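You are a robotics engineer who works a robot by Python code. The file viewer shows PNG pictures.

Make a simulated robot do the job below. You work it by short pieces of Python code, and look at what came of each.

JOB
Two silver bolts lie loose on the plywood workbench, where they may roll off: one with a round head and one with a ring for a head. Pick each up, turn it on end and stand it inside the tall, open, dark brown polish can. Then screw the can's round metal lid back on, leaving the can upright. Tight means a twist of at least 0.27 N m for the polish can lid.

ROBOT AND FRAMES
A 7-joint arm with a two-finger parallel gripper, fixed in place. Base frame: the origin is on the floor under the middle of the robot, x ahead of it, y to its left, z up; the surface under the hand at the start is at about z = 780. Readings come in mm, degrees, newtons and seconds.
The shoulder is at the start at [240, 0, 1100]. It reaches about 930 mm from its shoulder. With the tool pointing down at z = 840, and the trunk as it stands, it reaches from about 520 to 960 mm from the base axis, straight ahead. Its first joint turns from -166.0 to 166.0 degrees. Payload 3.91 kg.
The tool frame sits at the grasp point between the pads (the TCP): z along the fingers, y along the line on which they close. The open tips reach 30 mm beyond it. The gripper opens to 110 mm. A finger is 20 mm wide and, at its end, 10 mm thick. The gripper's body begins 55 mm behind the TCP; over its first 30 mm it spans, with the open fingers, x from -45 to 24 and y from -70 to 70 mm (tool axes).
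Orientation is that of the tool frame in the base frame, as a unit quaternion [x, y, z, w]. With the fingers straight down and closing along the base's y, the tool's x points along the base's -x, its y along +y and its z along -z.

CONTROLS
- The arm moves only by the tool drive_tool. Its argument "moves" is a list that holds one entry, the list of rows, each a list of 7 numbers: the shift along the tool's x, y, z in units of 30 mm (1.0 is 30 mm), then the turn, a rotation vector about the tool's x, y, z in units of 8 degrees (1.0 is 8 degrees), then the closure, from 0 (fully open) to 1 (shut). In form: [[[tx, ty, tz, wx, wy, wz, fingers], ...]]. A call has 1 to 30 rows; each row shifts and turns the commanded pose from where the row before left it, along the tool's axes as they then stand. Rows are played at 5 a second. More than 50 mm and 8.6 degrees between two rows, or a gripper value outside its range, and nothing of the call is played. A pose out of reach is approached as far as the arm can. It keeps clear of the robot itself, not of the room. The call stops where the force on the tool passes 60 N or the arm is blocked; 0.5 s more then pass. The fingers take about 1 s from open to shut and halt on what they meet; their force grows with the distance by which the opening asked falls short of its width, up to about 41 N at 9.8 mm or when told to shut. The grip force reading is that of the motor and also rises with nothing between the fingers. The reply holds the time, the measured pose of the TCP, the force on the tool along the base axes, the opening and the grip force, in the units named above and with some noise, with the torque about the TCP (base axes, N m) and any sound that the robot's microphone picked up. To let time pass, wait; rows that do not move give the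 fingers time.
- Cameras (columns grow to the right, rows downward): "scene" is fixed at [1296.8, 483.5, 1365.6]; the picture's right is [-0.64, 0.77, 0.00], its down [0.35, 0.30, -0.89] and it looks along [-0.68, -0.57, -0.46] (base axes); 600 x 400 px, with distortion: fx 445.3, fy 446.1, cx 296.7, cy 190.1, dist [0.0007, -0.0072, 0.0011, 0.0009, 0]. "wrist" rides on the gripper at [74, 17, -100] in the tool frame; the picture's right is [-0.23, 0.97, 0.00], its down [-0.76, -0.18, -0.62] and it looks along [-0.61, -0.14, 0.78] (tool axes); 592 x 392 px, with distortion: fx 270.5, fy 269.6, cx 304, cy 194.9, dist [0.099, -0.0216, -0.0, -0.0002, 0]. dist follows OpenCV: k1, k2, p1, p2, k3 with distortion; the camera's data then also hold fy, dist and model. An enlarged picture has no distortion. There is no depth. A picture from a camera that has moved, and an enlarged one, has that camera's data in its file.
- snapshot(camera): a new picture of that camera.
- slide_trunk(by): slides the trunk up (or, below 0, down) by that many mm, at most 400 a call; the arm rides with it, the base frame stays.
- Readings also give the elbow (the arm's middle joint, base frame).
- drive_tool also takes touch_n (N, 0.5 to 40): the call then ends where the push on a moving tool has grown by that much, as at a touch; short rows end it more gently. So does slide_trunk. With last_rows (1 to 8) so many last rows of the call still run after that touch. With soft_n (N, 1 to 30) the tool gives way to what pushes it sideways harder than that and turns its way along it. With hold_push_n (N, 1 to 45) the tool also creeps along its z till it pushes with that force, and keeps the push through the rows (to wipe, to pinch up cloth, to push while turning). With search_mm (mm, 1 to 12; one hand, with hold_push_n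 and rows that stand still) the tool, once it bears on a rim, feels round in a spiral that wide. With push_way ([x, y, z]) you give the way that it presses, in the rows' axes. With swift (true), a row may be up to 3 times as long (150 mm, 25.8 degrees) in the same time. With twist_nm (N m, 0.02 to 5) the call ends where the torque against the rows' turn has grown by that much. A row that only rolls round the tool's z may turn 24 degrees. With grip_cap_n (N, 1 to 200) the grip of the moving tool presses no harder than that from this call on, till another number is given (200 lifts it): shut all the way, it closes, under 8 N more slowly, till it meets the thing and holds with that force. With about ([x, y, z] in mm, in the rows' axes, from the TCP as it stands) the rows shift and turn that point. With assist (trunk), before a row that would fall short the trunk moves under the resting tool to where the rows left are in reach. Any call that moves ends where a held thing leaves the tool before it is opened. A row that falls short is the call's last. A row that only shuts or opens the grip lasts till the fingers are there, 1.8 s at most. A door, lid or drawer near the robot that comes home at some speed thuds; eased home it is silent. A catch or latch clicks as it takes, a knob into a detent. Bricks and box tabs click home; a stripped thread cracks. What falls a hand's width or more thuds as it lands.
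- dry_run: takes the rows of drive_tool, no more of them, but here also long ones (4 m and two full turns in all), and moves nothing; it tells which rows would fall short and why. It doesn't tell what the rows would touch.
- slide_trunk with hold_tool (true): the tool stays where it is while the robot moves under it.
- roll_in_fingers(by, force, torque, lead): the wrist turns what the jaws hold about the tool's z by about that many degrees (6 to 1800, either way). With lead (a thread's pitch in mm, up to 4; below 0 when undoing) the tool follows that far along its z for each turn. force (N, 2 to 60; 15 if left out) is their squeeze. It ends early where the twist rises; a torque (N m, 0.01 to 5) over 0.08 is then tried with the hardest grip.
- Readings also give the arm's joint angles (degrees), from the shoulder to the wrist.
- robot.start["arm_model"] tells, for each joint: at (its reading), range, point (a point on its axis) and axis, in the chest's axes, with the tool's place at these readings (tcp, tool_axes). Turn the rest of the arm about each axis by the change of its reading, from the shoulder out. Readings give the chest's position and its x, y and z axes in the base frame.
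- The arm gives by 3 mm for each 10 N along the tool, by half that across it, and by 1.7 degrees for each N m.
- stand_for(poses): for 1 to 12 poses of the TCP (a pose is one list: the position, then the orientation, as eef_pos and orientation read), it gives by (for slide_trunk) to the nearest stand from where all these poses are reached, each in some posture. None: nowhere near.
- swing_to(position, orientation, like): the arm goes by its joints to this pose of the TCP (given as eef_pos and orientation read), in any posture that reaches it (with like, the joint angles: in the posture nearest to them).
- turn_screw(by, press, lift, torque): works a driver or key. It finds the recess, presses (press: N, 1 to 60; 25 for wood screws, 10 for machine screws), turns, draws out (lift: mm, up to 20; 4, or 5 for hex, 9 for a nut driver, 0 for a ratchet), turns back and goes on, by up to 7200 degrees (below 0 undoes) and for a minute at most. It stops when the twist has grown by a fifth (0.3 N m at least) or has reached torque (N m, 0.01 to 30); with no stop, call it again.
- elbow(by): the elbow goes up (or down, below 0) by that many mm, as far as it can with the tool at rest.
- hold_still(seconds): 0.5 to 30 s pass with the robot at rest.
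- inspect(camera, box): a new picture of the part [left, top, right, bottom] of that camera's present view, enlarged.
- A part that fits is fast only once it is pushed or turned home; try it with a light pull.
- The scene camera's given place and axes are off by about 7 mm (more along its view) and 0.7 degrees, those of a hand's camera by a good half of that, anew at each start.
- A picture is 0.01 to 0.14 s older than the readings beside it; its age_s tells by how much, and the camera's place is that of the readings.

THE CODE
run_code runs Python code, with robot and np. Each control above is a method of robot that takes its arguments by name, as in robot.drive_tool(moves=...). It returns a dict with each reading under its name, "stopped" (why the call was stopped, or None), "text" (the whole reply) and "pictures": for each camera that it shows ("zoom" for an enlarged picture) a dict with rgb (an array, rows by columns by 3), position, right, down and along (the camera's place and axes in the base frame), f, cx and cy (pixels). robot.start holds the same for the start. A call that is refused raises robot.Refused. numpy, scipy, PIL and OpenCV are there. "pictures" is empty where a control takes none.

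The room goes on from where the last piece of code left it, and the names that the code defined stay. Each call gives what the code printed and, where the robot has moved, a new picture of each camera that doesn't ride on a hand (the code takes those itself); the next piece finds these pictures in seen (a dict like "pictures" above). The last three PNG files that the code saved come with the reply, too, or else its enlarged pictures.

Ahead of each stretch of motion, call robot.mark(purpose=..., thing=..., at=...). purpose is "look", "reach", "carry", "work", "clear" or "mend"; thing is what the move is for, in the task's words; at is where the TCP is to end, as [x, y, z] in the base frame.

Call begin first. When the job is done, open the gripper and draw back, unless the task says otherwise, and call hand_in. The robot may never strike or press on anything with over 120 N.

Request:
begin()

```text
The code runs in /workdir/runs/start0.
t: 0.0
eef_pos: [540.5, 125.0, 1161.4]
orientation: [0.0, 1.0, 0.0, 0.0]
force: [-0.3, -0.1, 0.4]
wrist_torque: [0.02, -0.04, 0.01]
grip_width: 110.2
grasp_force: 0.0
joint angles: [38.3, 101.9, -51.4, 120.1, -57.7, 115.2, -86.6]
elbow: [532.9, -195.1, 1194.1]
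trunk travel left (down, up): [-615.0, 67.0]
chest position: [140.4, 0.2, 1099.7]
chest axes: [[1.0, 0.0, 0.0], [0.0, 1.0, 0.0], [0.0, 0.0, 1.0]]
at 0 s; pictures: scene
```

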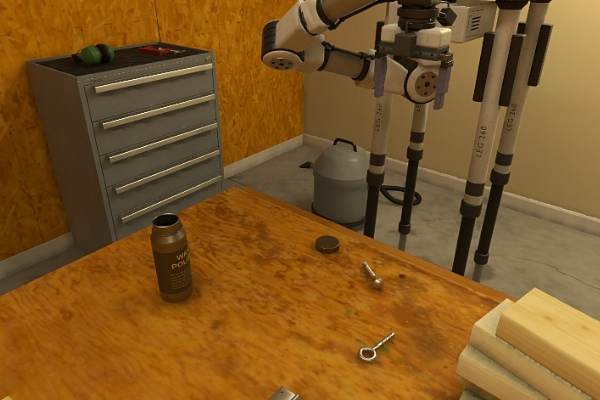

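```python
from PIL import Image
import cv2
print(robot.start.keys())
print(robot.start['arm_model'])
for k,v in robot.start['pictures'].items():
    print(k,{a:b for a,b in v.items() if a!='rgb'})
w=robot.snapshot(camera='wrist')
print(w['text'])
W0=w['pictures']['wrist']
print({a:b for a,b in W0.items() if a!='rgb'})
S0=robot.start['pictures']['scene']
def save(p,name,s=2):
    im=Image.fromarray(p['rgb'] if isinstance(p,dict) else p)
    im.resize((int(im.width*s),int(im.height*s)),Image.LANCZOS).save(name)
save(W0,'w0.png'); save(S0,'s0.png')
```

```text
dict_keys(['stopped', 'text', 't', 'eef_pos', 'orientation', 'force', 'wrist_torque', 'grip_width', 'grasp_force', 'joint angles', 'elbow', 'trunk travel left (down, up)', 'chest position', 'chest axes', 'pictures', 'arm_model'])
{'at': [38.27, 101.86, -51.4, 120.07, -57.7, 115.16, -86.62], 'range': [[-164.0, 164.0], [-66.0, 124.0], [-147.0, 147.0], [2.0, 147.0], [-164.0, 164.0], [-115.0, 115.0], [-172.0, 172.0]], 'point': [[100.0, 0.0, 100.0], [100.0, 0.0, 0.0], [183.0, -65.5, 22.2], [390.1, -193.8, 95.5], [414.2, -95.9, 161.6], [401.2, 125.2, 265.7], [401.2, 125.2, 195.7]], 'axis': [[0.0, 0.0, -1.0], [-0.6194, -0.7851, 0.0], [0.7684, -0.6061, 0.2055], [-0.5125, -0.3903, 0.7649], [-0.0532, 0.9034, 0.4254], [-0.9983, -0.0587, -0.0001], [0.0001, 0.0002, -1.0]], 'slides': [False, False, False, False, False, False, False], 'tcp': [401.2, 125.3, 60.7], 'tool_axes': [[-1.0, 0.0002, -0.0001], [0.0002, 1.0, 0.0002], [0.0001, 0.0002, -1.0]]}
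scene {'position': array([1296.8,  483.5, 1365.6]), 'right': array([-0.642 ,  0.7667,  0.    ]), 'down': array([ 0.3529,  0.2954, -0.8878]), 'along': array([-0.6807, -0.57  , -0.4602]), 'f': 445.3, 'cx': 296.7, 'cy': 190.1, 'fy': 446.1, 'dist': array([ 0.0007, -0.0072,  0.0011,  0.0009,  0.    ]), 'model': 'radial', 'age_s': 0.04}
wrist {'position': array([ 467. ,  142.8, 1260.7]), 'right': array([0.228 , 0.9737, 0.0017]), 'down': array([ 0.7606, -0.1792,  0.624 ]), 'along': array([ 0.6078, -0.1409, -0.7814]), 'f': 270.5, 'cx': 304.0, 'cy': 194.9, 'fy': 269.6, 'dist': array([ 0.099 , -0.0216, -0.    , -0.0002,  0.    ]), 'model': 'radial', 'age_s': 0.04}
taken
{'position': array([ 467. ,  142.8, 1260.7]), 'right': array([0.228 , 0.9737, 0.0017]), 'down': array([ 0.7606, -0.1792,  0.624 ]), 'along': array([ 0.6078, -0.1409, -0.7814]), 'f': 270.5, 'cx': 304.0, 'cy': 194.9, 'fy': 269.6, 'dist': array([ 0.099 , -0.0216, -0.    , -0.0002,  0.    ]), 'model': 'radial', 'age_s': 0.04}
at 0 s; pictures: w0.png, s0.png
```

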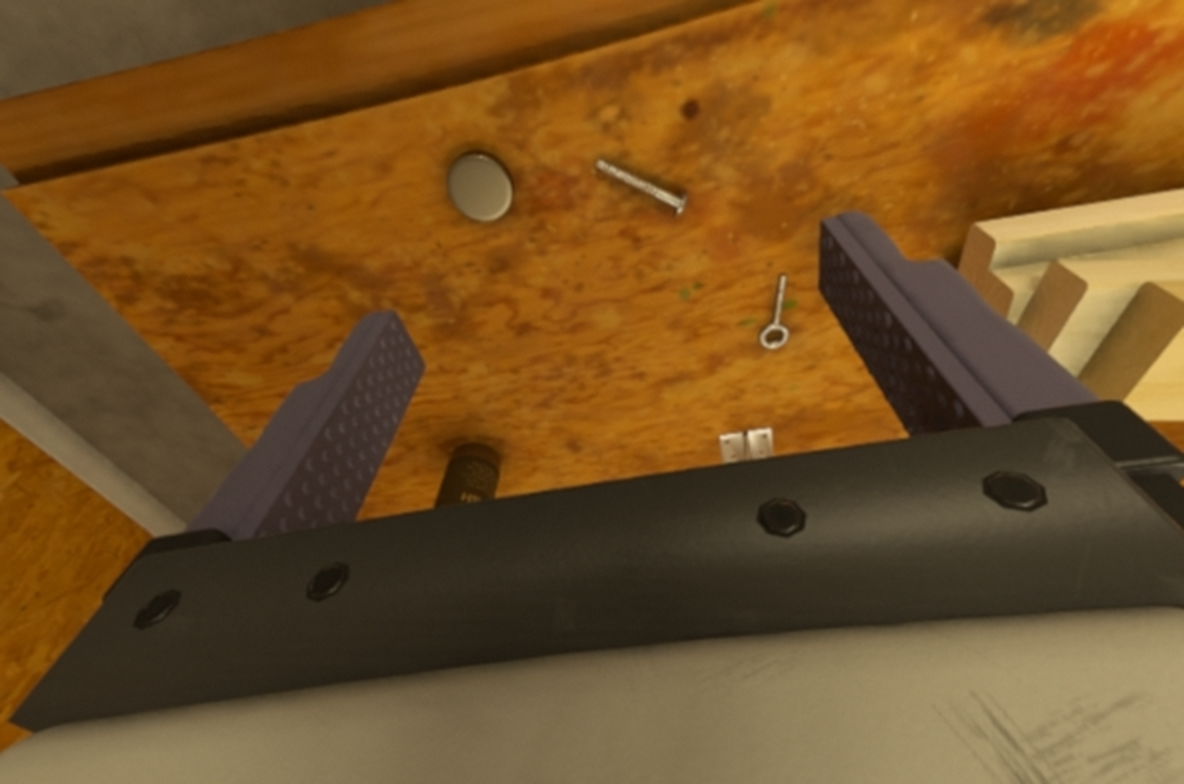

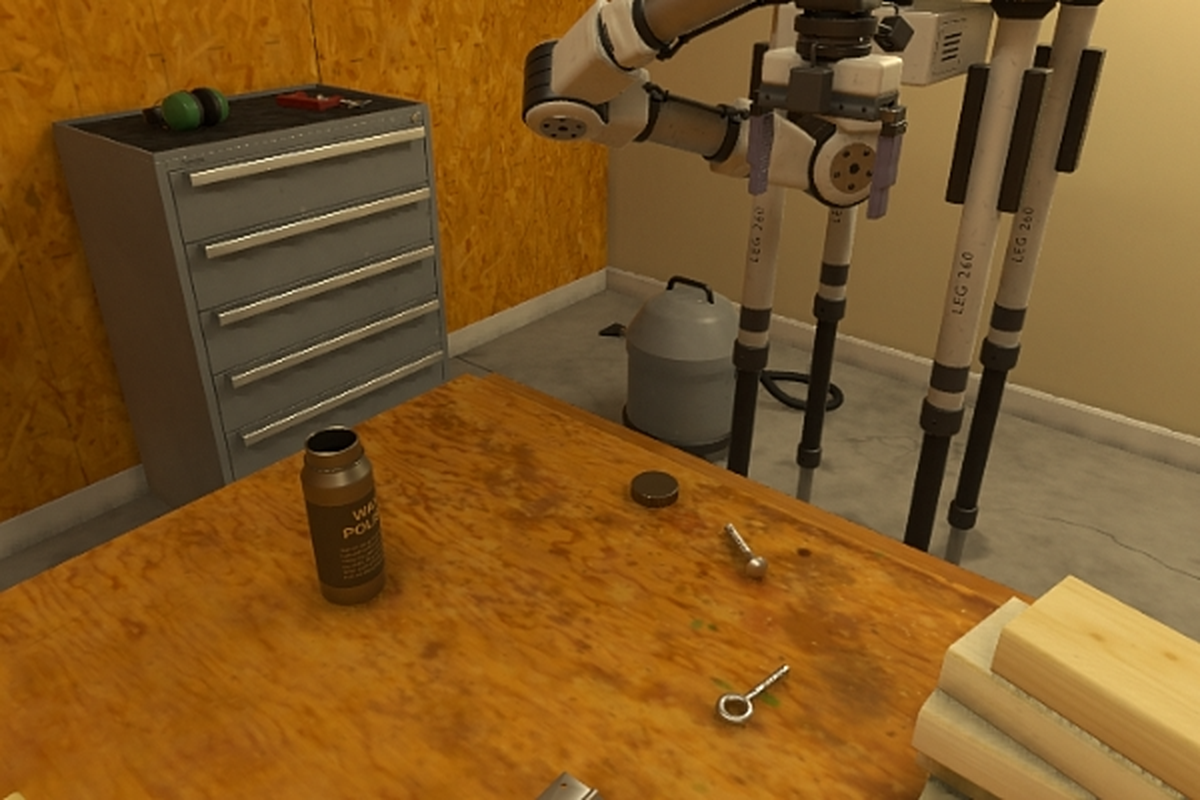

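```python
def zoom(cam,box,name=None):
    r=robot.inspect(camera=cam,box=box)
    p=r['pictures']['zoom']
    if name: save(p,name,1)
    return p
Zcan=zoom('scene',[110,200,230,310],'zcan.png')
print({a:b for a,b in Zcan.items() if a!='rgb'},Zcan['rgb'].shape)
Zl=zoom('scene',[300,225,400,295],'zl.png')
Ze=zoom('scene',[335,315,425,375],'ze.png')
```

```text
{'position': array([1296.8,  483.5, 1365.6]), 'right': array([-0.642 ,  0.7667,  0.    ]), 'down': array([ 0.3529,  0.2954, -0.8878]), 'along': array([-0.6807, -0.57  , -0.4602]), 'f': 1605.5, 'cx': 757.2, 'cy': -35.6, 'age_s': 0.04} (396, 600, 3)
at 0 s; pictures: zcan.png, zl.png, ze.png
```

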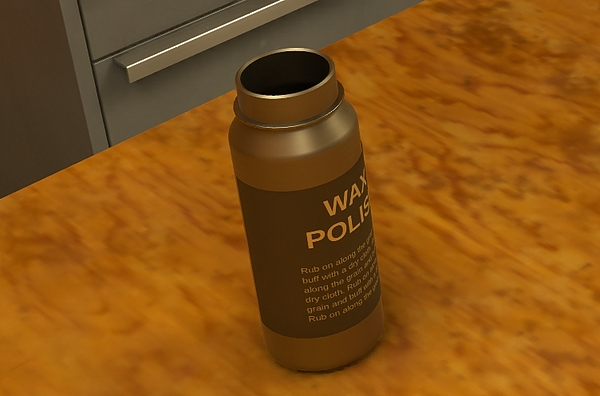

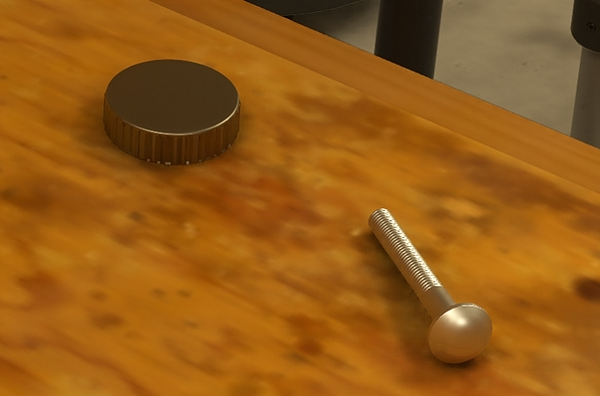

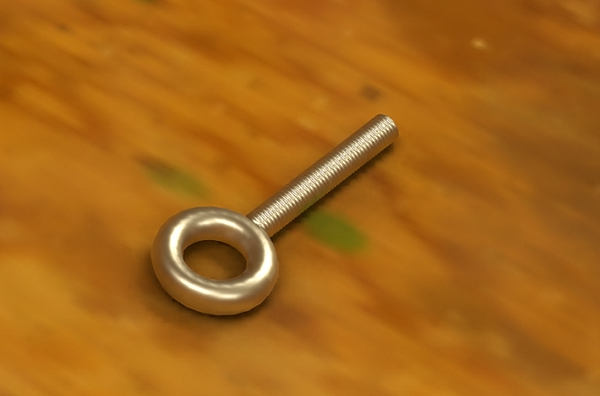

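```python
WZl=zoom('wrist',[195,60,293,125],'wzl.png')
WZb=zoom('wrist',[272,60,370,125],'wzb.png')
WZe=zoom('wrist',[340,122,438,187],'wze.png')
```

```text
at 0 s; pictures: wzl.png, wzb.png, wze.png
```

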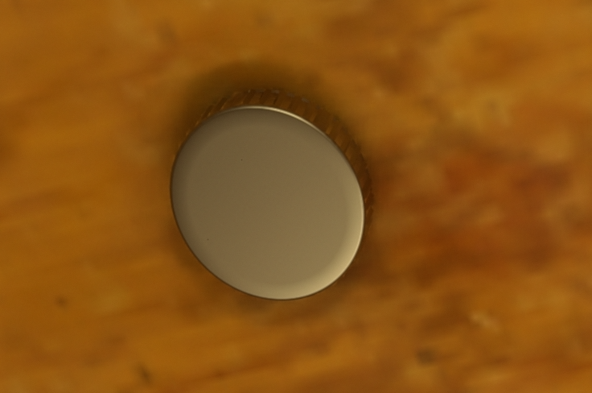

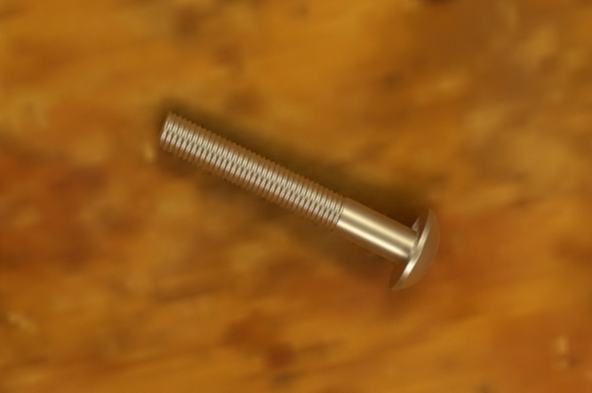

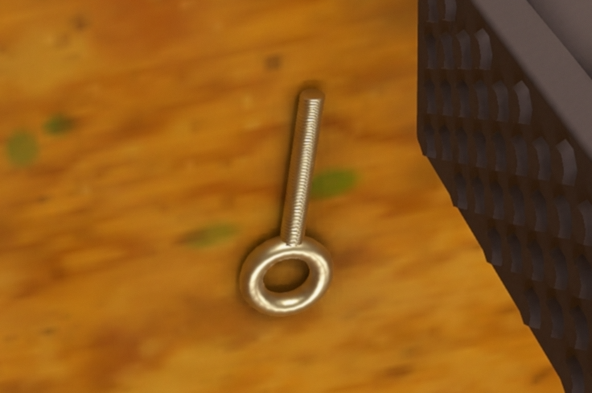

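```python
from scipy.spatial.transform import Rotation as Rot
from scipy.optimize import least_squares
np.set_printoptions(precision=2,suppress=True,linewidth=150)
def camR(p):
    M=np.array([p['right'],p['down'],p['along']]).T
    u,s,vt=np.linalg.svd(M); return u@vt
def ray(p,uv):
    fx=p['f']; fy=p.get('fy',fx)
    if 'dist' in p:
        K=np.array([[fx,0,p['cx']],[0,fy,p['cy']],[0,0,1.]])
        x,y=cv2.undistortPoints(np.array([[uv]],float),K,np.array(p['dist'],float))[0,0]
    else:
        x,y=(uv[0]-p['cx'])/fx,(uv[1]-p['cy'])/fy
    d=camR(p)@np.array([x,y,1.]); return np.array(p['position'],float),d/np.linalg.norm(d)
def proj(p,X):
    X=np.atleast_2d(np.array(X,float))
    c=(X-p['position'])@camR(p)
    x=c[:,0]/c[:,2]; y=c[:,1]/c[:,2]
    if 'dist' in p:
        k1,k2,p1,p2,k3=p['dist']; r2=x*x+y*y; q=1+k1*r2+k2*r2**2+k3*r2**3
        x,y=x*q+2*p1*x*y+p2*(r2+2*x*x), y*q+p1*(r2+2*y*y)+2*p2*x*y
    return np.c_[x*p['f']+p['cx'],y*p.get('fy',p['f'])+p['cy']]
def onz(p,uv,z):
    o,d=ray(p,uv); return o+d*(z-o[2])/d[2]
def tri(*obs):
    A=np.zeros((3,3));b=np.zeros(3);rs=[]
    for p,uv in obs:
        o,d=ray(p,uv);M=np.eye(3)-np.outer(d,d);A+=M;b+=M@o;rs.append((o,M))
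    X=np.linalg.solve(A,b)
    return X,[round(float(np.linalg.norm(M@(X-o))),1) for o,M in rs]
print('lid top',tri((Zl,(172,97)),(WZl,(267,203))))
print('b1 tip',tri((Zl,(379,217)),(WZb,(166,130))))
print('b1 head',tri((Zl,(460,332)),(WZb,(413,249))))
print('eye c',tri((Ze,(215,259)),(WZe,(286,276))))
print('eye tip',tri((Ze,(387,126)),(WZe,(312,95))))
print('green spot',tri((Ze,(335,231)),(WZe,(333,183))))
print('dark spot',tri((Ze,(371,93)),(WZe,(273,62))))
for z in (780,):
    print('can base',onz(Zcan,(323,340),z),onz(Zcan,(263,345),z),onz(Zcan,(384,332),z),onz(Zcan,(318,372),z))
for z in (900,910,920,930,940):
    print(z,onz(Zcan,(286,72),z),np.linalg.norm(onz(Zcan,(236,78),z)-onz(Zcan,(336,67),z)))
```

```text
lid top (array([597.62,  -4.11, 788.71]), [5.4, 5.4])
b1 tip (array([603.01,  98.97, 782.19]), [5.9, 5.9])
b1 head (array([649.25, 161.09, 788.89]), [5.6, 5.6])
eye c (array([810.81, 235.55, 781.56]), [5.1, 5.1])
eye tip (array([742.6 , 246.54, 781.61]), [5.2, 5.2])
green spot (array([779.58, 252.89, 777.7 ]), [5.5, 5.5])
dark spot (array([730.57, 235.66, 777.25]), [5.3, 5.3])
can base [ 924.6  -137.46  780.  ] [ 948.04 -159.11  780.  ] [ 899.03 -117.18  780.  ] [ 941.92 -118.44  780.  ]
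900 [ 876.96 -211.01  900.  ] 54.005388967979584
910 [ 885.98 -196.1   910.  ] 52.84547941110716
920 [ 895.   -181.18  920.  ] 51.68556985423488
930 [ 904.01 -166.26  930.  ] 50.52566029736245
940 [ 913.03 -151.35  940.  ] 49.36575074048987
at 0 s; pictures: none, as the robot has not moved
```

```python
Zm=zoom('scene',[130,203,205,253]); save(Zm,'zm.png',2)
Zb=zoom('scene',[138,262,213,312]); save(Zb,'zb.png',2)
Zg0=zoom('scene',[340,20,490,120]); save(Zg0,'zg.png',2)
print(Zm['f'],Zb['f'],Zg0['f'])
```

```text
3527.1 3533.1 1760.6
at 0 s; pictures: zm.png, zb.png, zg.png
```

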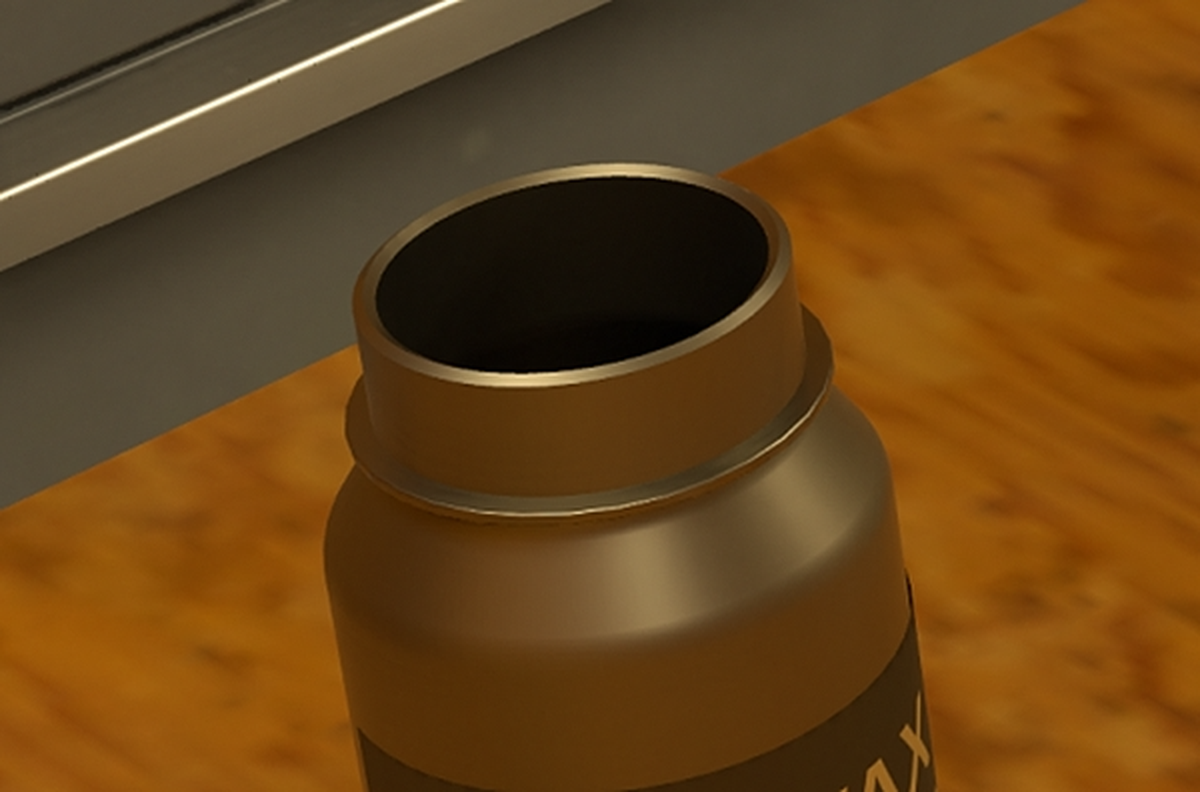

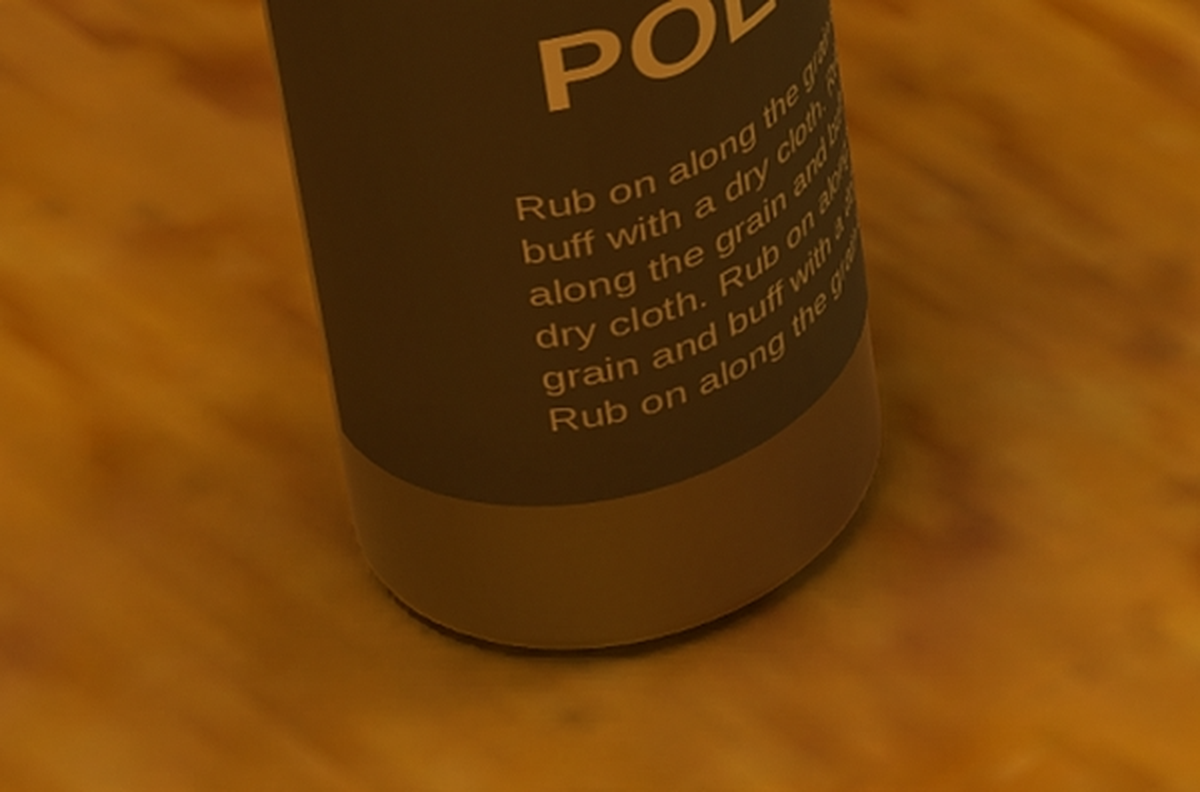

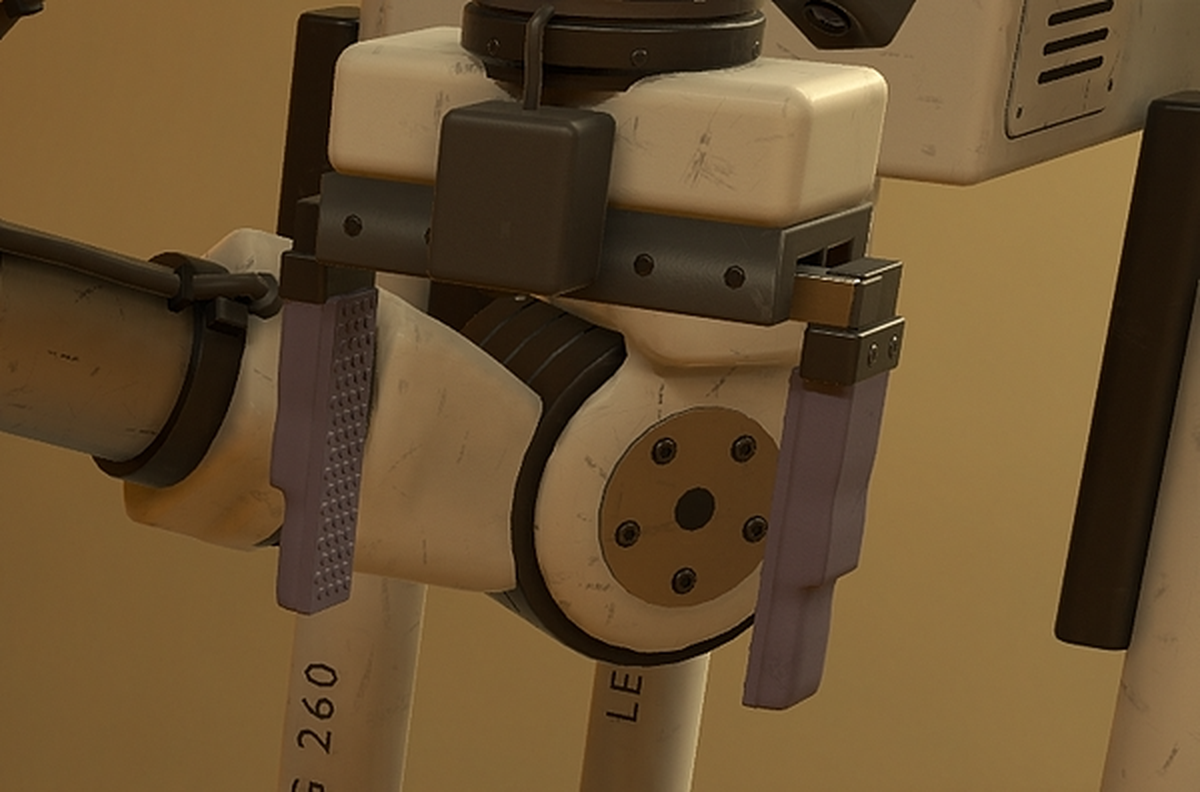

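```python
def up(pts,s=2): return [((u+0.5)/s-0.5,(v+0.5)/s-0.5) for u,v in pts]
def fitcirc(p,pts,z):
    P=np.array([onz(p,uv,z)[:2] for uv in pts])
    r=least_squares(lambda a:np.linalg.norm(P-a[:2],axis=1)-a[2],[*P.mean(0),25])
    return r.x,np.abs(r.fun).max()
inner=up([(375,303),(390,261),(440,220),(520,188),(620,176),(700,187),(752,215),(769,248),(750,288),(690,332),(600,365),(520,374),(440,363),(392,335)])
for z in (940,945,950): print(z,fitcirc(Zm,inner,z))
lab=up([(343,430),(380,467),(440,494),(530,507),(620,498),(700,473),(780,430),(840,374),(866,322)])
for z in (795,800,805): print(z,fitcirc(Zb,lab,z))
base=up([(368,568),(400,604),(470,638),(560,650),(650,641),(740,610),(810,565),(862,505)])
for z in (778,782): print(z,fitcirc(Zb,base,z))
def overlay(p,segs,name,s=2,pts=()):
    im=cv2.resize(p['rgb'],None,fx=s,fy=s,interpolation=cv2.INTER_CUBIC).copy()
    for sg in segs:
        q=(proj(p,sg)+0.5)*s-0.5
        cv2.polylines(im,[np.round(q*16).astype(np.int32)],False,(0,255,255),1,cv2.LINE_AA,4)
    for X in pts:
        q=((proj(p,X)+0.5)*s-0.5)[0]
        cv2.drawMarker(im,(int(round(q[0])),int(round(q[1]))),(0,255,0),cv2.MARKER_CROSS,12,1)
    Image.fromarray(im).save(name)
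def pose(r): return np.array(r['eef_pos'],float),Rot.from_quat(r['orientation']).as_matrix()
def fingers(P,R,wd):
    segs=[]
    for sg in (1,-1):
        a,b=sg*wd/2,sg*(wd/2+10)
        segs.append(np.array([[10,a,30],[-10,a,30],[-10,b,30],[10,b,30],[10,a,30]]))
        for x in (10,-10):
            for y in (a,b): segs.append(np.array([[x,y,30],[x,y,0]]))
    return [s@R.T+P for s in segs]
P0,R0=pose(robot.start)
overlay(Zg0,fingers(P0,R0,110),'o1.png')
WF1=zoom('wrist',[130,140,250,220]); WF2=zoom('wrist',[380,90,500,170])
overlay(WF1,fingers(P0,R0,110),'o2.png');overlay(WF2,fingers(P0,R0,110),'o3.png')
print(WF1['position'],WF2['position'],WF1['along'],WF2['along'])
```

```text
940 (array([ 913.77, -151.57,   21.97]), np.float64(0.43919046339885526))
945 (array([ 918.27, -144.11,   21.72]), np.float64(0.434030800927907))
950 (array([ 922.77, -136.65,   21.46]), np.float64(0.42887113836992086))
795 (array([ 914.12, -151.44,   32.99]), np.float64(0.16769921575045998))
800 (array([ 917.47, -145.87,   32.7 ]), np.float64(0.16622971701276867))
805 (array([ 920.83, -140.31,   32.41]), np.float64(0.16476021785235417))
778 (array([ 918.33, -144.77,   31.88]), np.float64(0.16246931513687457))
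782 (array([ 920.91, -140.49,   31.66]), np.float64(0.16136332933116648))
[ 467.   142.8 1260.7] [ 467.   142.8 1260.7] [ 0.61 -0.14 -0.78] [ 0.61 -0.14 -0.78]
at 0 s; pictures: o1.png, o2.png, o3.png
```

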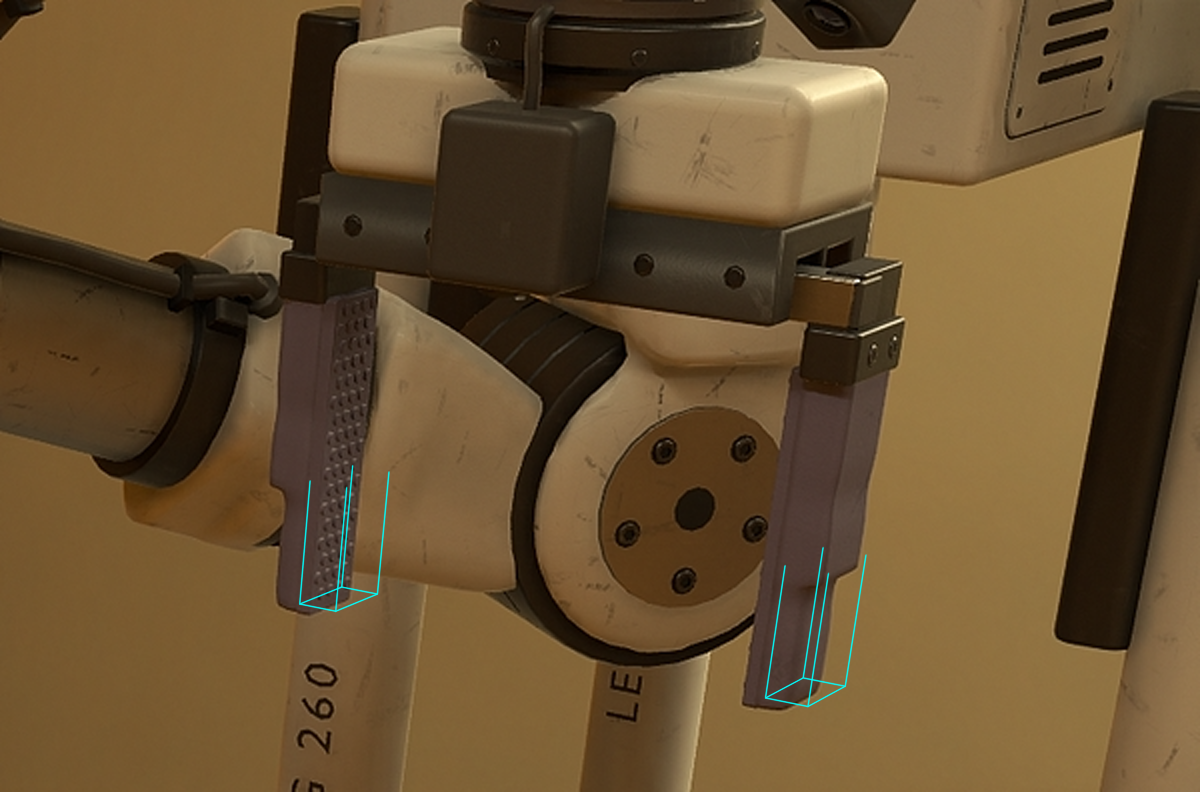

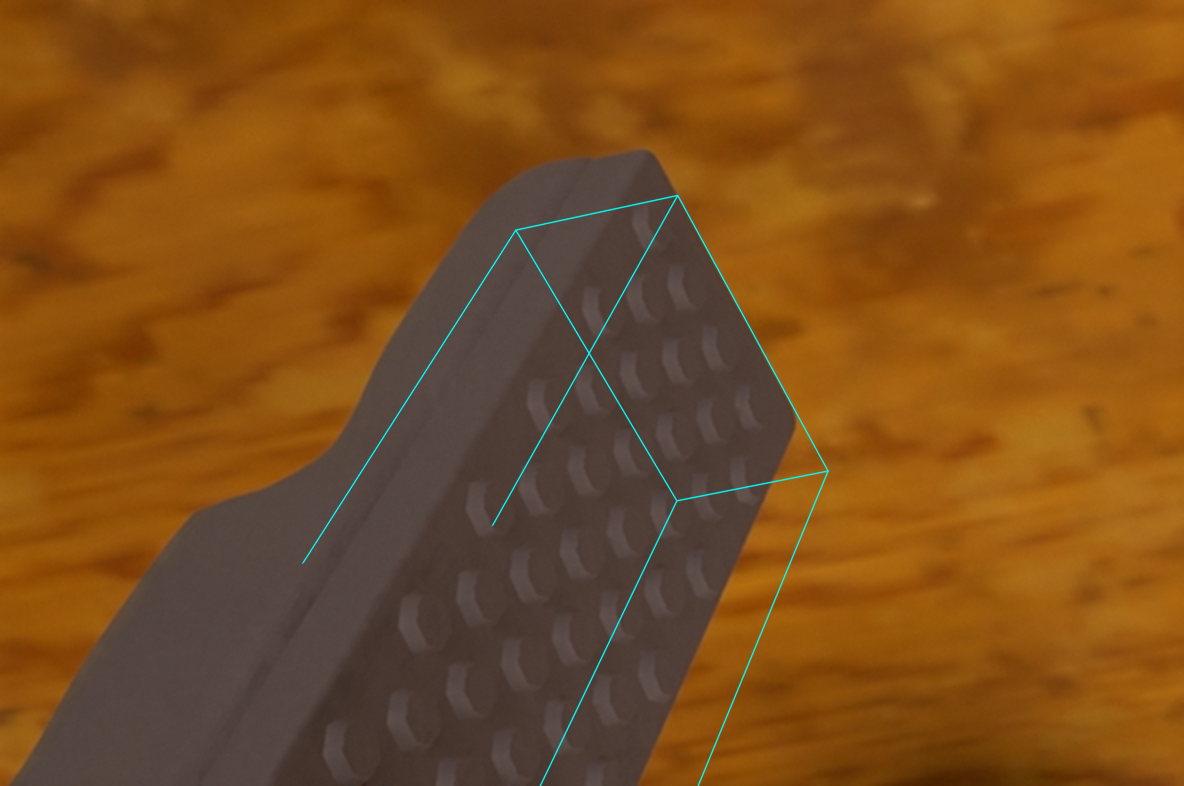

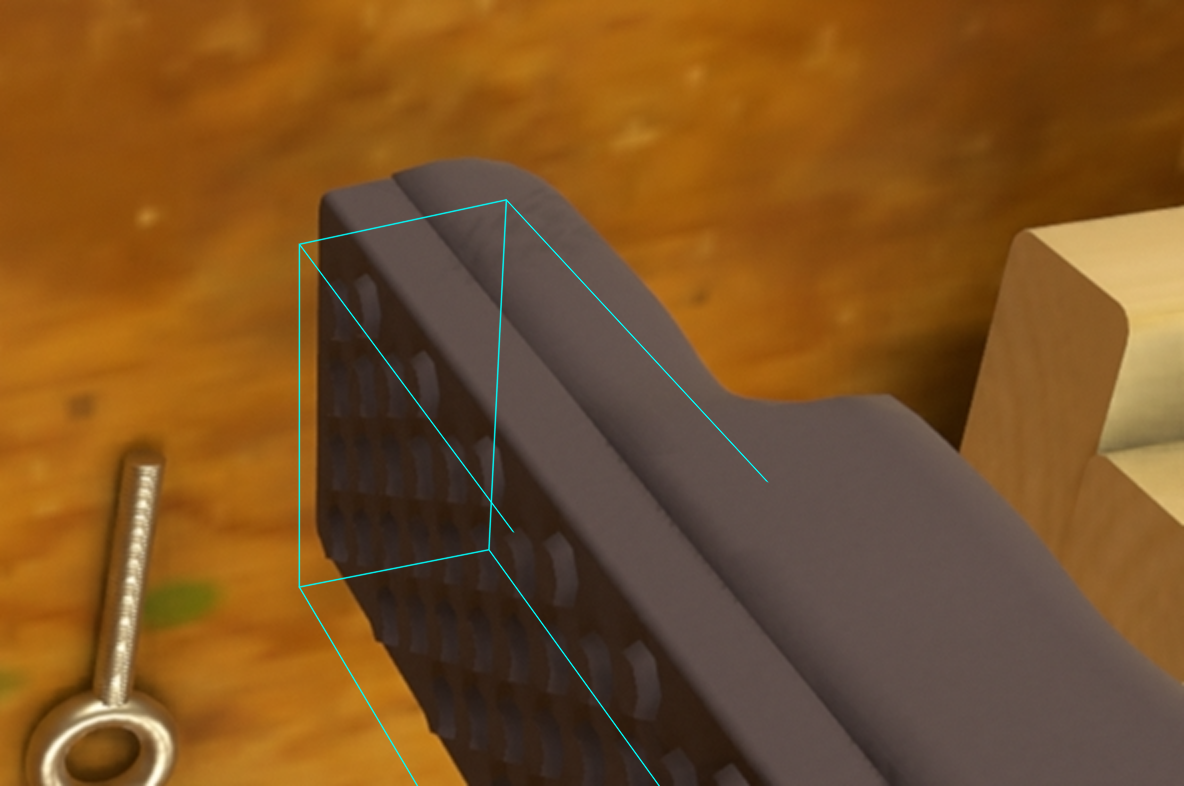

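```python
CAL={'scene':np.zeros(6),'wrist':np.zeros(6),'z':779.0}
def iscene(p): return np.linalg.norm(np.array(p['position'])-S0['position'])<1
def cor(p,c=None):
    if c is None: c=CAL['scene' if iscene(p) else 'wrist']
    R=camR(p); q=dict(p); q['position']=np.array(p['position'])+R@c[:3]
    R2=R@Rot.from_rotvec(np.radians(c[3:])).as_matrix()
    q['right'],q['down'],q['along']=R2.T
    return q
def ortho(p,x0,x1,y0,y1,z,res=1.0):
    xs=np.arange(x0,x1,res); ys=np.arange(y0,y1,res)
    X,Y=np.meshgrid(xs,ys,indexing='ij')
    uv=proj(p,np.c_[X.ravel(),Y.ravel(),np.full(X.size,z)]).astype(np.float32).reshape(*X.shape,2)
    im=cv2.remap(p['rgb'],uv[...,0],uv[...,1],cv2.INTER_CUBIC)
    h,w=p['rgb'].shape[:2]
    ok=(uv[...,0]>2)&(uv[...,0]<w-3)&(uv[...,1]>2)&(uv[...,1]<h-3)
    return im,ok
def woodmask(im):
    f=cv2.GaussianBlur(im,(0,0),1).astype(float)
    return (f[...,2]<0.36*f[...,0])&(f[...,0]>60)
def match(pa,pb,reg=(500,1000,-300,330),res=1.0,hw=18,sr=16,step=22,thr=0.8):
    a,b=cor(pa),cor(pb); z=CAL['z']
    A,oa=ortho(a,*reg,z,res);B,ob=ortho(b,*reg,z,res)
    oa&=woodmask(A);ob&=woodmask(B)
    def hp(I):
        g=np.log(I[...,:2].astype(np.float32).mean(2)+5)
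        return cv2.GaussianBlur(g,(0,0),1.2)-cv2.GaussianBlur(g,(0,0),6)
    ga,gb=hp(A),hp(B); out=[]; m=hw+sr
    for i in range(m,A.shape[0]-m,step):
        for j in range(m,A.shape[1]-m,step):
            if not oa[i-hw-3:i+hw+4,j-hw-3:j+hw+4].all() or not ob[i-m:i+m+1,j-m:j+m+1].all(): continue
            c=cv2.matchTemplate(gb[i-m:i+m+1,j-m:j+m+1],ga[i-hw:i+hw+1,j-hw:j+hw+1],cv2.TM_CCOEFF_NORMED)
            k,l=np.unravel_index(c.argmax(),c.shape)
            if c[k,l]<thr or k in(0,2*sr) or l in (0,2*sr): continue
            dk=0.5*(c[k-1,l]-c[k+1,l])/(c[k-1,l]-2*c[k,l]+c[k+1,l]); dl=0.5*(c[k,l-1]-c[k,l+1])/(c[k,l-1]-2*c[k,l]+c[k,l+1])
            Xa=[reg[0]+i*res,reg[2]+j*res,z]; Xb=[Xa[0]+(k+dk-sr)*res,Xa[1]+(l+dl-sr)*res,z]
            out.append((proj(a,Xa)[0],proj(b,Xb)[0]))
    if not out: return None
    return (pa,pb,np.array([o[0] for o in out]),np.array([o[1] for o in out]))
def onzv(p,uv,z):
    d=np.c_[(uv[:,0]-p['cx'])/p['f'],(uv[:,1]-p['cy'])/p['f'],np.ones(len(uv))]@camR(p).T
    o=np.array(p['position']); return o+d*((z-o[2])/d[:,2])[:,None]
ST=[zoom('scene',b) for b in ([170,190,350,310],[290,225,470,345],[170,280,350,400],[290,280,470,400],[40,260,220,380])]
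WT0=[zoom('wrist',b) for b in ([20,60,230,200],[180,30,390,170],[200,110,410,250],[330,0,540,140])]
MATCH=[m for a in ST for b in WT0 for m in [match(a,b)] if m]
print([len(m[2]) for m in MATCH])
# finger corner observations: (picture,P,R,width,[(sign,x,extra_y)],uv)
FOBS=[(WF1,P0,R0,110,[(-1,10,0),(-1,-10,0)],up([(652,147),(799,423)])),
      (WF2,P0,R0,110,[(1,10,0),(1,-10,0)],up([(320,193),(317,533)])),
      (Zg0,P0,R0,110,[(-1,-10,0),(-1,10,0),(1,-10,0)],up([(308,616),(350,599),(743,705)]))]
def bundle(verbose=True):
    def res(x):
        cs,cw,z,g=x[:6],x[6:12],x[12],x[13]
        C=lambda p:cor(p,cs if iscene(p) else cw)
        r=[cs/np.array([5,5,8,.5,.5,.5]),cw/np.array([3,3,4,.3,.3,.3]),[(z-ZP[0])/ZP[1],(g-0.5)/0.7]]
        for pa,pb,ua,ub in MATCH:
            r.append(((onzv(C(pa),ua,z)-onzv(C(pb),ub,z))[:,:2]/0.7).ravel())
        for p,P,R,wd,cs_,uv in FOBS:
            X=np.array([[xx,s*(wd/2+g+e),30] for s,xx,e in cs_])@R.T+P
            q=C(p); dep=((X-q['position'])@np.array(q['along']))[:,None]
            r.append(((proj(q,X)-np.array(uv))*dep/p['f']/(0.6 if iscene(p) else 0.2)).ravel())
        return np.concatenate(r)
    s=least_squares(res,np.r_[CAL['scene'],CAL['wrist'],CAL['z'],0.5],loss='soft_l1')
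    CAL['scene'],CAL['wrist'],CAL['z']=s.x[:6],s.x[6:12],s.x[12]
    sd=np.sqrt(np.diag(np.linalg.inv(s.jac.T@s.jac)))
    if verbose: print(s.x,'\nsd',sd,'\nmedian res',np.median(np.abs(s.fun)),'fingers',s.fun[-2*sum(len(f[5]) for f in FOBS):])
ZP=(780,5)
bundle()
MATCH=[m for a in ST for b in WT0 for m in [match(a,b,sr=5)] if m]
print([len(m[2]) for m in MATCH]); bundle()
T=lambda *o:tri(*[(cor(p),uv) for p,uv in o])
print('lid top',T((Zl,(172,97)),(WZl,(267,203))))
print('b1 tip',T((Zl,(379,217)),(WZb,(166,130))))
print('b1 head',T((Zl,(460,332)),(WZb,(413,249))))
print('eye c',T((Ze,(215,259)),(WZe,(286,276))))
print('eye tip',T((Ze,(387,126)),(WZe,(312,95))))
for z in (940,945,950): print(z,fitcirc(cor(Zm),inner,z))
print(fitcirc(cor(Zb),base,CAL['z']+1))
```

```text
[50, 25, 60, 36, 36, 21, 1, 91, 13, 39, 16, 3]
[  1.94  -1.06  -5.41  -0.1    0.22  -0.19   1.19   2.03   0.37  -0.25  -0.25  -0.3  778.53   1.11] 
sd [2.48 1.27 5.83 0.02 0.13 0.07 0.28 0.25 1.06 0.04 0.1  0.11 2.48 0.41] 
median res 0.09204591728559666 fingers [-0.48 -0.48  1.06  0.39 -0.01 -1.4   0.07  1.01 -0.21 -0.25 -0.34 -0.26 -0.75  0.25]
[66, 42, 72, 2, 58, 38, 35, 4, 105, 25, 43, 26, 9]
[  1.85  -0.94  -5.46  -0.09   0.23  -0.19   1.17   1.98   0.42  -0.26  -0.24  -0.3  778.62   1.09] 
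sd [2.46 1.26 5.81 0.02 0.13 0.07 0.27 0.24 1.06 0.03 0.1  0.11 2.47 0.41] 
median res 0.06408968248211165 fingers [-0.54 -0.46  1.03  0.43 -0.01 -1.41  0.06  1.02 -0.13 -0.2  -0.26 -0.2  -0.74  0.28]
lid top (array([598.65,  -1.1 , 792.26]), [0.1, 0.1])
b1 tip (array([603.95, 101.49, 784.8 ]), [0.4, 0.4])
b1 head (array([650.09, 163.47, 790.97]), [0.2, 0.2])
eye c (array([811.67, 237.83, 783.02]), [0.1, 0.1])
eye tip (array([743.49, 248.89, 783.03]), [0.2, 0.2])
940 (array([ 912.89, -146.26,   21.98]), np.float64(0.5346648312464453))
945 (array([ 917.39, -138.87,   21.72]), np.float64(0.5284325749360228))
950 (array([ 921.89, -131.48,   21.47]), np.float64(0.5222003183175623))
(array([ 918.5 , -136.7 ,   31.86]), np.float64(0.13835095355236504))
at 0 s; pictures: 020_zoom.png, 021_zoom.png, 022_zoom.png
```

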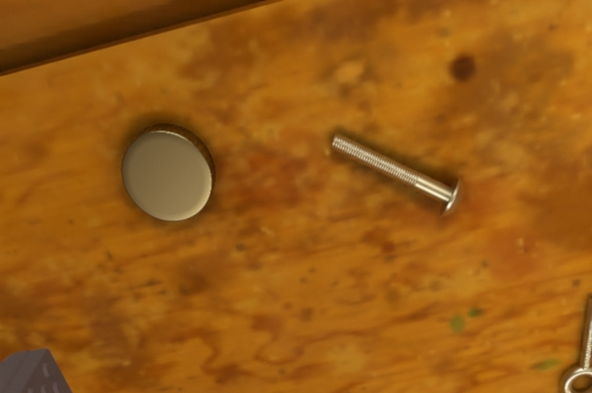

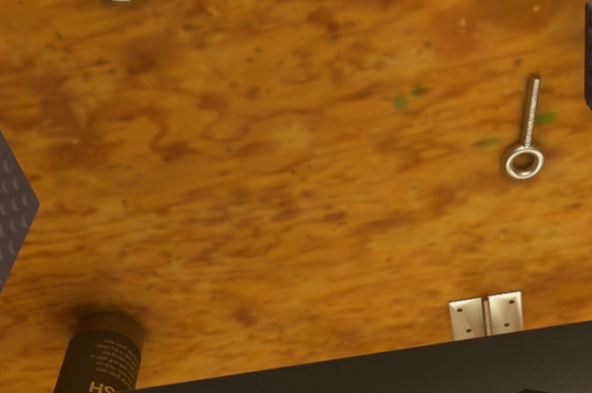

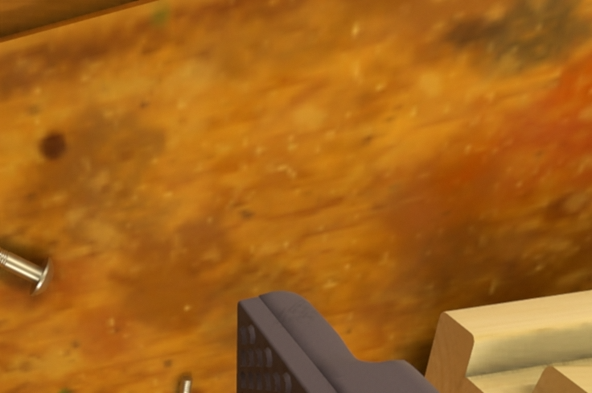

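```python
from scipy.spatial.transform import Slerp
from scipy.interpolate import CubicSpline,PchipInterpolator
def Rz(a): return Rot.from_euler('z',a,degrees=True).as_matrix()
def Ry(a): return Rot.from_euler('y',a,degrees=True).as_matrix()
RD=np.diag([-1.,1,-1])
def Rdown(yaw,tilt=0): return Rz(yaw)@Ry(-tilt)@RD   # tilt>0: fingers point toward azimuth yaw
def Rside(az,dip=0): return Rz(az)@Ry(dip)@np.array([[0,0,1],[0,-1,0],[1,0,0.]]).T  # fingers toward az, camera on top
def rows_from(poses,start):
    P,R=start; rows=[]
    for Pn,Rn,g in poses:
        rows.append([*(R.T@(np.array(Pn)-P)/30),*(np.degrees(Rot.from_matrix(R.T@Rn).as_rotvec())/8),float(g)]); P,R=np.array(Pn,float),Rn
    return [[float(v) for v in r] for r in rows]
AM=robot.start['arm_model']; CH=np.array(robot.start['chest position'])
def fk(q,ch=None):
    ch=CH if ch is None else ch
    R=np.eye(3);t=np.zeros(3);pts=[];axs=[]
    for i in range(7):
        a=np.array(AM['axis'][i]);a/=np.linalg.norm(a);p=np.array(AM['point'][i])
        pts.append(R@p+t+ch);axs.append(R@a)
        Ri=Rot.from_rotvec(a*np.radians(q[i]-AM['at'][i])).as_matrix()
        t=t+R@(p-Ri@p);R=R@Ri
    return R@np.array(AM['tcp'])+t+ch,R@np.array(AM['tool_axes']).T,np.array(pts),np.array(axs)
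RG=np.array(AM['range'])
def ik(P,R,q0):
    def f(q):
        p,r,_,_=fk(q)
        return np.r_[p-P,np.degrees(Rot.from_matrix(r@R.T).as_rotvec())*4,(q-q0)*0.03,0.3*((q-RG.mean(1))/(RG[:,1]-RG[:,0])*2)**5]
    s=least_squares(f,np.clip(q0,RG[:,0]+.01,RG[:,1]-.01),bounds=(RG[:,0],RG[:,1]))
    return s.x,np.linalg.norm(s.fun[:6])
def sim(keys,q,n=10):
    P,R,_,_=fk(q)
    for Pn,Rn,_ in keys:
        sl=Slerp([0,1],Rot.from_matrix([R,Rn])); em=0; mx=0
        for s in np.linspace(0,1,n+1)[1:]:
            q,e=ik(P+(np.array(Pn)-P)*s,sl(s).as_matrix(),q); em=max(em,e); mx=max(mx,abs(q[5]))
        P,R=np.array(Pn,float),Rn
        print(np.round(P),np.round(q),'err %.1f j6max %.0f'%(em,mx),'elbow',np.round(fk(q)[2][3]))
    return q
can=np.array([918.7,-136.7,946.5])
q0=np.array(robot.start['joint angles'])
for az in (-45,-65):
    Rs=Rside(az); Pp=can-Rs[:,2]*26
    keys=[([604,101,805],Rdown(53),.7),([620,101,900],Rdown(53),1),(Pp+[0,0,100],Rs,1),(Pp+[0,0,13],Rs,1),(Pp+[-20,40,40],Rs,1),([743,249,880],Rdown(-9),.7),([743,249,805],Rdown(-9),.7),([743,249,900],Rdown(-9),1),(Pp+[0,0,100],Rs,1),(Pp+[0,0,13],Rs,1),(Pp+[-20,40,40],Rs,1),([599,-1,880],Rdown(90),.3),([599,-1,811],Rdown(90),.3),([599,-1,900],Rdown(90),.3),(can+[0,0,50],Rdown(90),1),(can+[0,0,20],Rdown(90),1)]
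    sim(keys,q0,6)
    print(robot.dry_run(moves=[rows_from(keys,(P0,R0))])['text'])
```

```text
[604. 101. 805.] [  50.   77.  -99.  126. -105.   91. -155.] err 0.0 j6max 113 elbow [ 494. -244. 1015.]
[620. 101. 900.] [  48.   85.  -87.  125.  -92.   95. -155.] err 0.0 j6max 95 elbow [ 508. -242. 1073.]
[ 900. -118. 1046.] [  28.  124. -147.  108. -158.   89. -172.] err 176.5 j6max 103 elbow [ 528. -131. 1277.]
[ 900. -118.  960.] [  27.  121. -147.  110. -155.   88. -172.] err 173.6 j6max 88 elbow [ 537. -132. 1259.]
[880. -78. 986.] [  22.  124. -147.  114. -147.   94. -172.] err 166.9 j6max 94 elbow [ 540.  -99. 1277.]
[743. 249. 880.] [  15.  106. -109.   89.  -73.   72. -102.] err 101.4 j6max 107 elbow [ 586.  -60. 1188.]
[743. 249. 805.] [  14.   99. -113.   88.  -79.   67. -101.] err 0.0 j6max 71 elbow [ 596.  -54. 1142.]
[743. 249. 900.] [  16.  106. -106.   90.  -74.   75. -102.] err 0.0 j6max 75 elbow [ 585.  -66. 1188.]
[ 900. -118. 1046.] [  28.  124. -147.  108. -158.   89. -172.] err 176.5 j6max 109 elbow [ 528. -131. 1277.]
[ 900. -118.  960.] [  27.  121. -147.  110. -155.   88. -172.] err 173.6 j6max 88 elbow [ 537. -132. 1259.]
[880. -78. 986.] [  22.  124. -147.  114. -147.   94. -172.] err 166.9 j6max 94 elbow [ 540.  -99. 1277.]
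[599.  -1. 880.] [  53.  124. -115.  142. -101.   52. -172.] err 129.0 j6max 93 elbow [ 449. -227. 1289.]
[599.  -1. 811.] [  43.  124. -133.  137. -108.   39. -172.] err 69.1 j6max 50 elbow [ 486. -194. 1281.]
[599.  -1. 900.] [  56.  124. -110.  143.  -98.   56. -172.] err 79.2 j6max 56 elbow [ 440. -233. 1291.]
[ 919. -137.  996.] [  44.  124. -136.   97. -123.   17. -172.] err 205.4 j6max 55 elbow [ 481. -201. 1280.]
[ 919. -137.  966.] [  38.  124. -147.   93. -124.    7. -172.] err 203.3 j6max 15 elbow [ 500. -179. 1277.]
would fall short: row 3, 4, 5, 6, 9, 10, 11, 12, 13, 14, 15, 16 (row 3: joint 7 at its end (1 is at the shoulder); short by 306.0 mm and 93.0 degrees; another posture of the arm reaches the last pose; with assist the robot looks for a place from which the rows are in reach)
[604. 101. 805.] [  50.   77.  -99.  126. -105.   91. -155.] err 0.0 j6max 113 elbow [ 494. -244. 1015.]
[620. 101. 900.] [  48.   85.  -87.  125.  -92.   95. -155.] err 0.0 j6max 95 elbow [ 508. -242. 1073.]
[ 908. -113. 1046.] [  20.  124. -147.  105. -133.   98. -172.] err 195.2 j6max 105 elbow [ 543.  -88. 1277.]
[ 908. -113.  960.] [  19.  116. -147.  102. -133.   99. -172.] err 192.3 j6max 99 elbow [ 564.  -91. 1232.]
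[888. -73. 986.] [  15.  120. -147.  106. -127.  103. -172.] err 181.4 j6max 103 elbow [ 561.  -64. 1254.]
[743. 249. 880.] [  17.  101. -103.   89.  -79.   77. -101.] err 121.0 j6max 115 elbow [ 590.  -70. 1159.]
[743. 249. 805.] [  16.   94. -108.   88.  -85.   72. -100.] err 0.0 j6max 76 elbow [ 596.  -64. 1117.]
[743. 249. 900.] [  17.  101. -101.   90.  -78.   80. -101.] err 0.0 j6max 80 elbow [ 589.  -73. 1164.]
[ 908. -113. 1046.] [  20.  124. -147.  105. -133.   98. -172.] err 195.2 j6max 115 elbow [ 543.  -88. 1277.]
[ 908. -113.  960.] [  19.  116. -147.  102. -133.   99. -172.] err 192.3 j6max 99 elbow [ 564.  -91. 1232.]
[888. -73. 986.] [  15.  120. -147.  106. -127.  103. -172.] err 181.4 j6max 103 elbow [ 561.  -64. 1254.]
[599.  -1. 880.] [  53.  124. -115.  142. -101.   52. -172.] err 142.8 j6max 95 elbow [ 449. -227. 1289.]
[599.  -1. 811.] [  43.  124. -133.  137. -108.   39. -172.] err 69.1 j6max 50 elbow [ 486. -194. 1281.]
[599.  -1. 900.] [  56.  124. -110.  143.  -98.   56. -172.] err 79.2 j6max 56 elbow [ 440. -233. 1291.]
[ 919. -137.  996.] [  44.  124. -136.   97. -123.   17. -172.] err 205.4 j6max 55 elbow [ 481. -201. 1280.]
[ 919. -137.  966.] [  38.  124. -147.   93. -124.    7. -172.] err 203.3 j6max 15 elbow [ 500. -179. 1277.]
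would fall short: row 3, 4, 5, 6, 9, 10, 11, 12, 13, 14, 15, 16 (row 3: joint 7 at its end (1 is at the shoulder); short by 304.0 mm and 83.0 degrees; another posture of the arm reaches the last pose; with assist the robot looks for a place from which the rows are in reach)
at 0 s; pictures: scene
```

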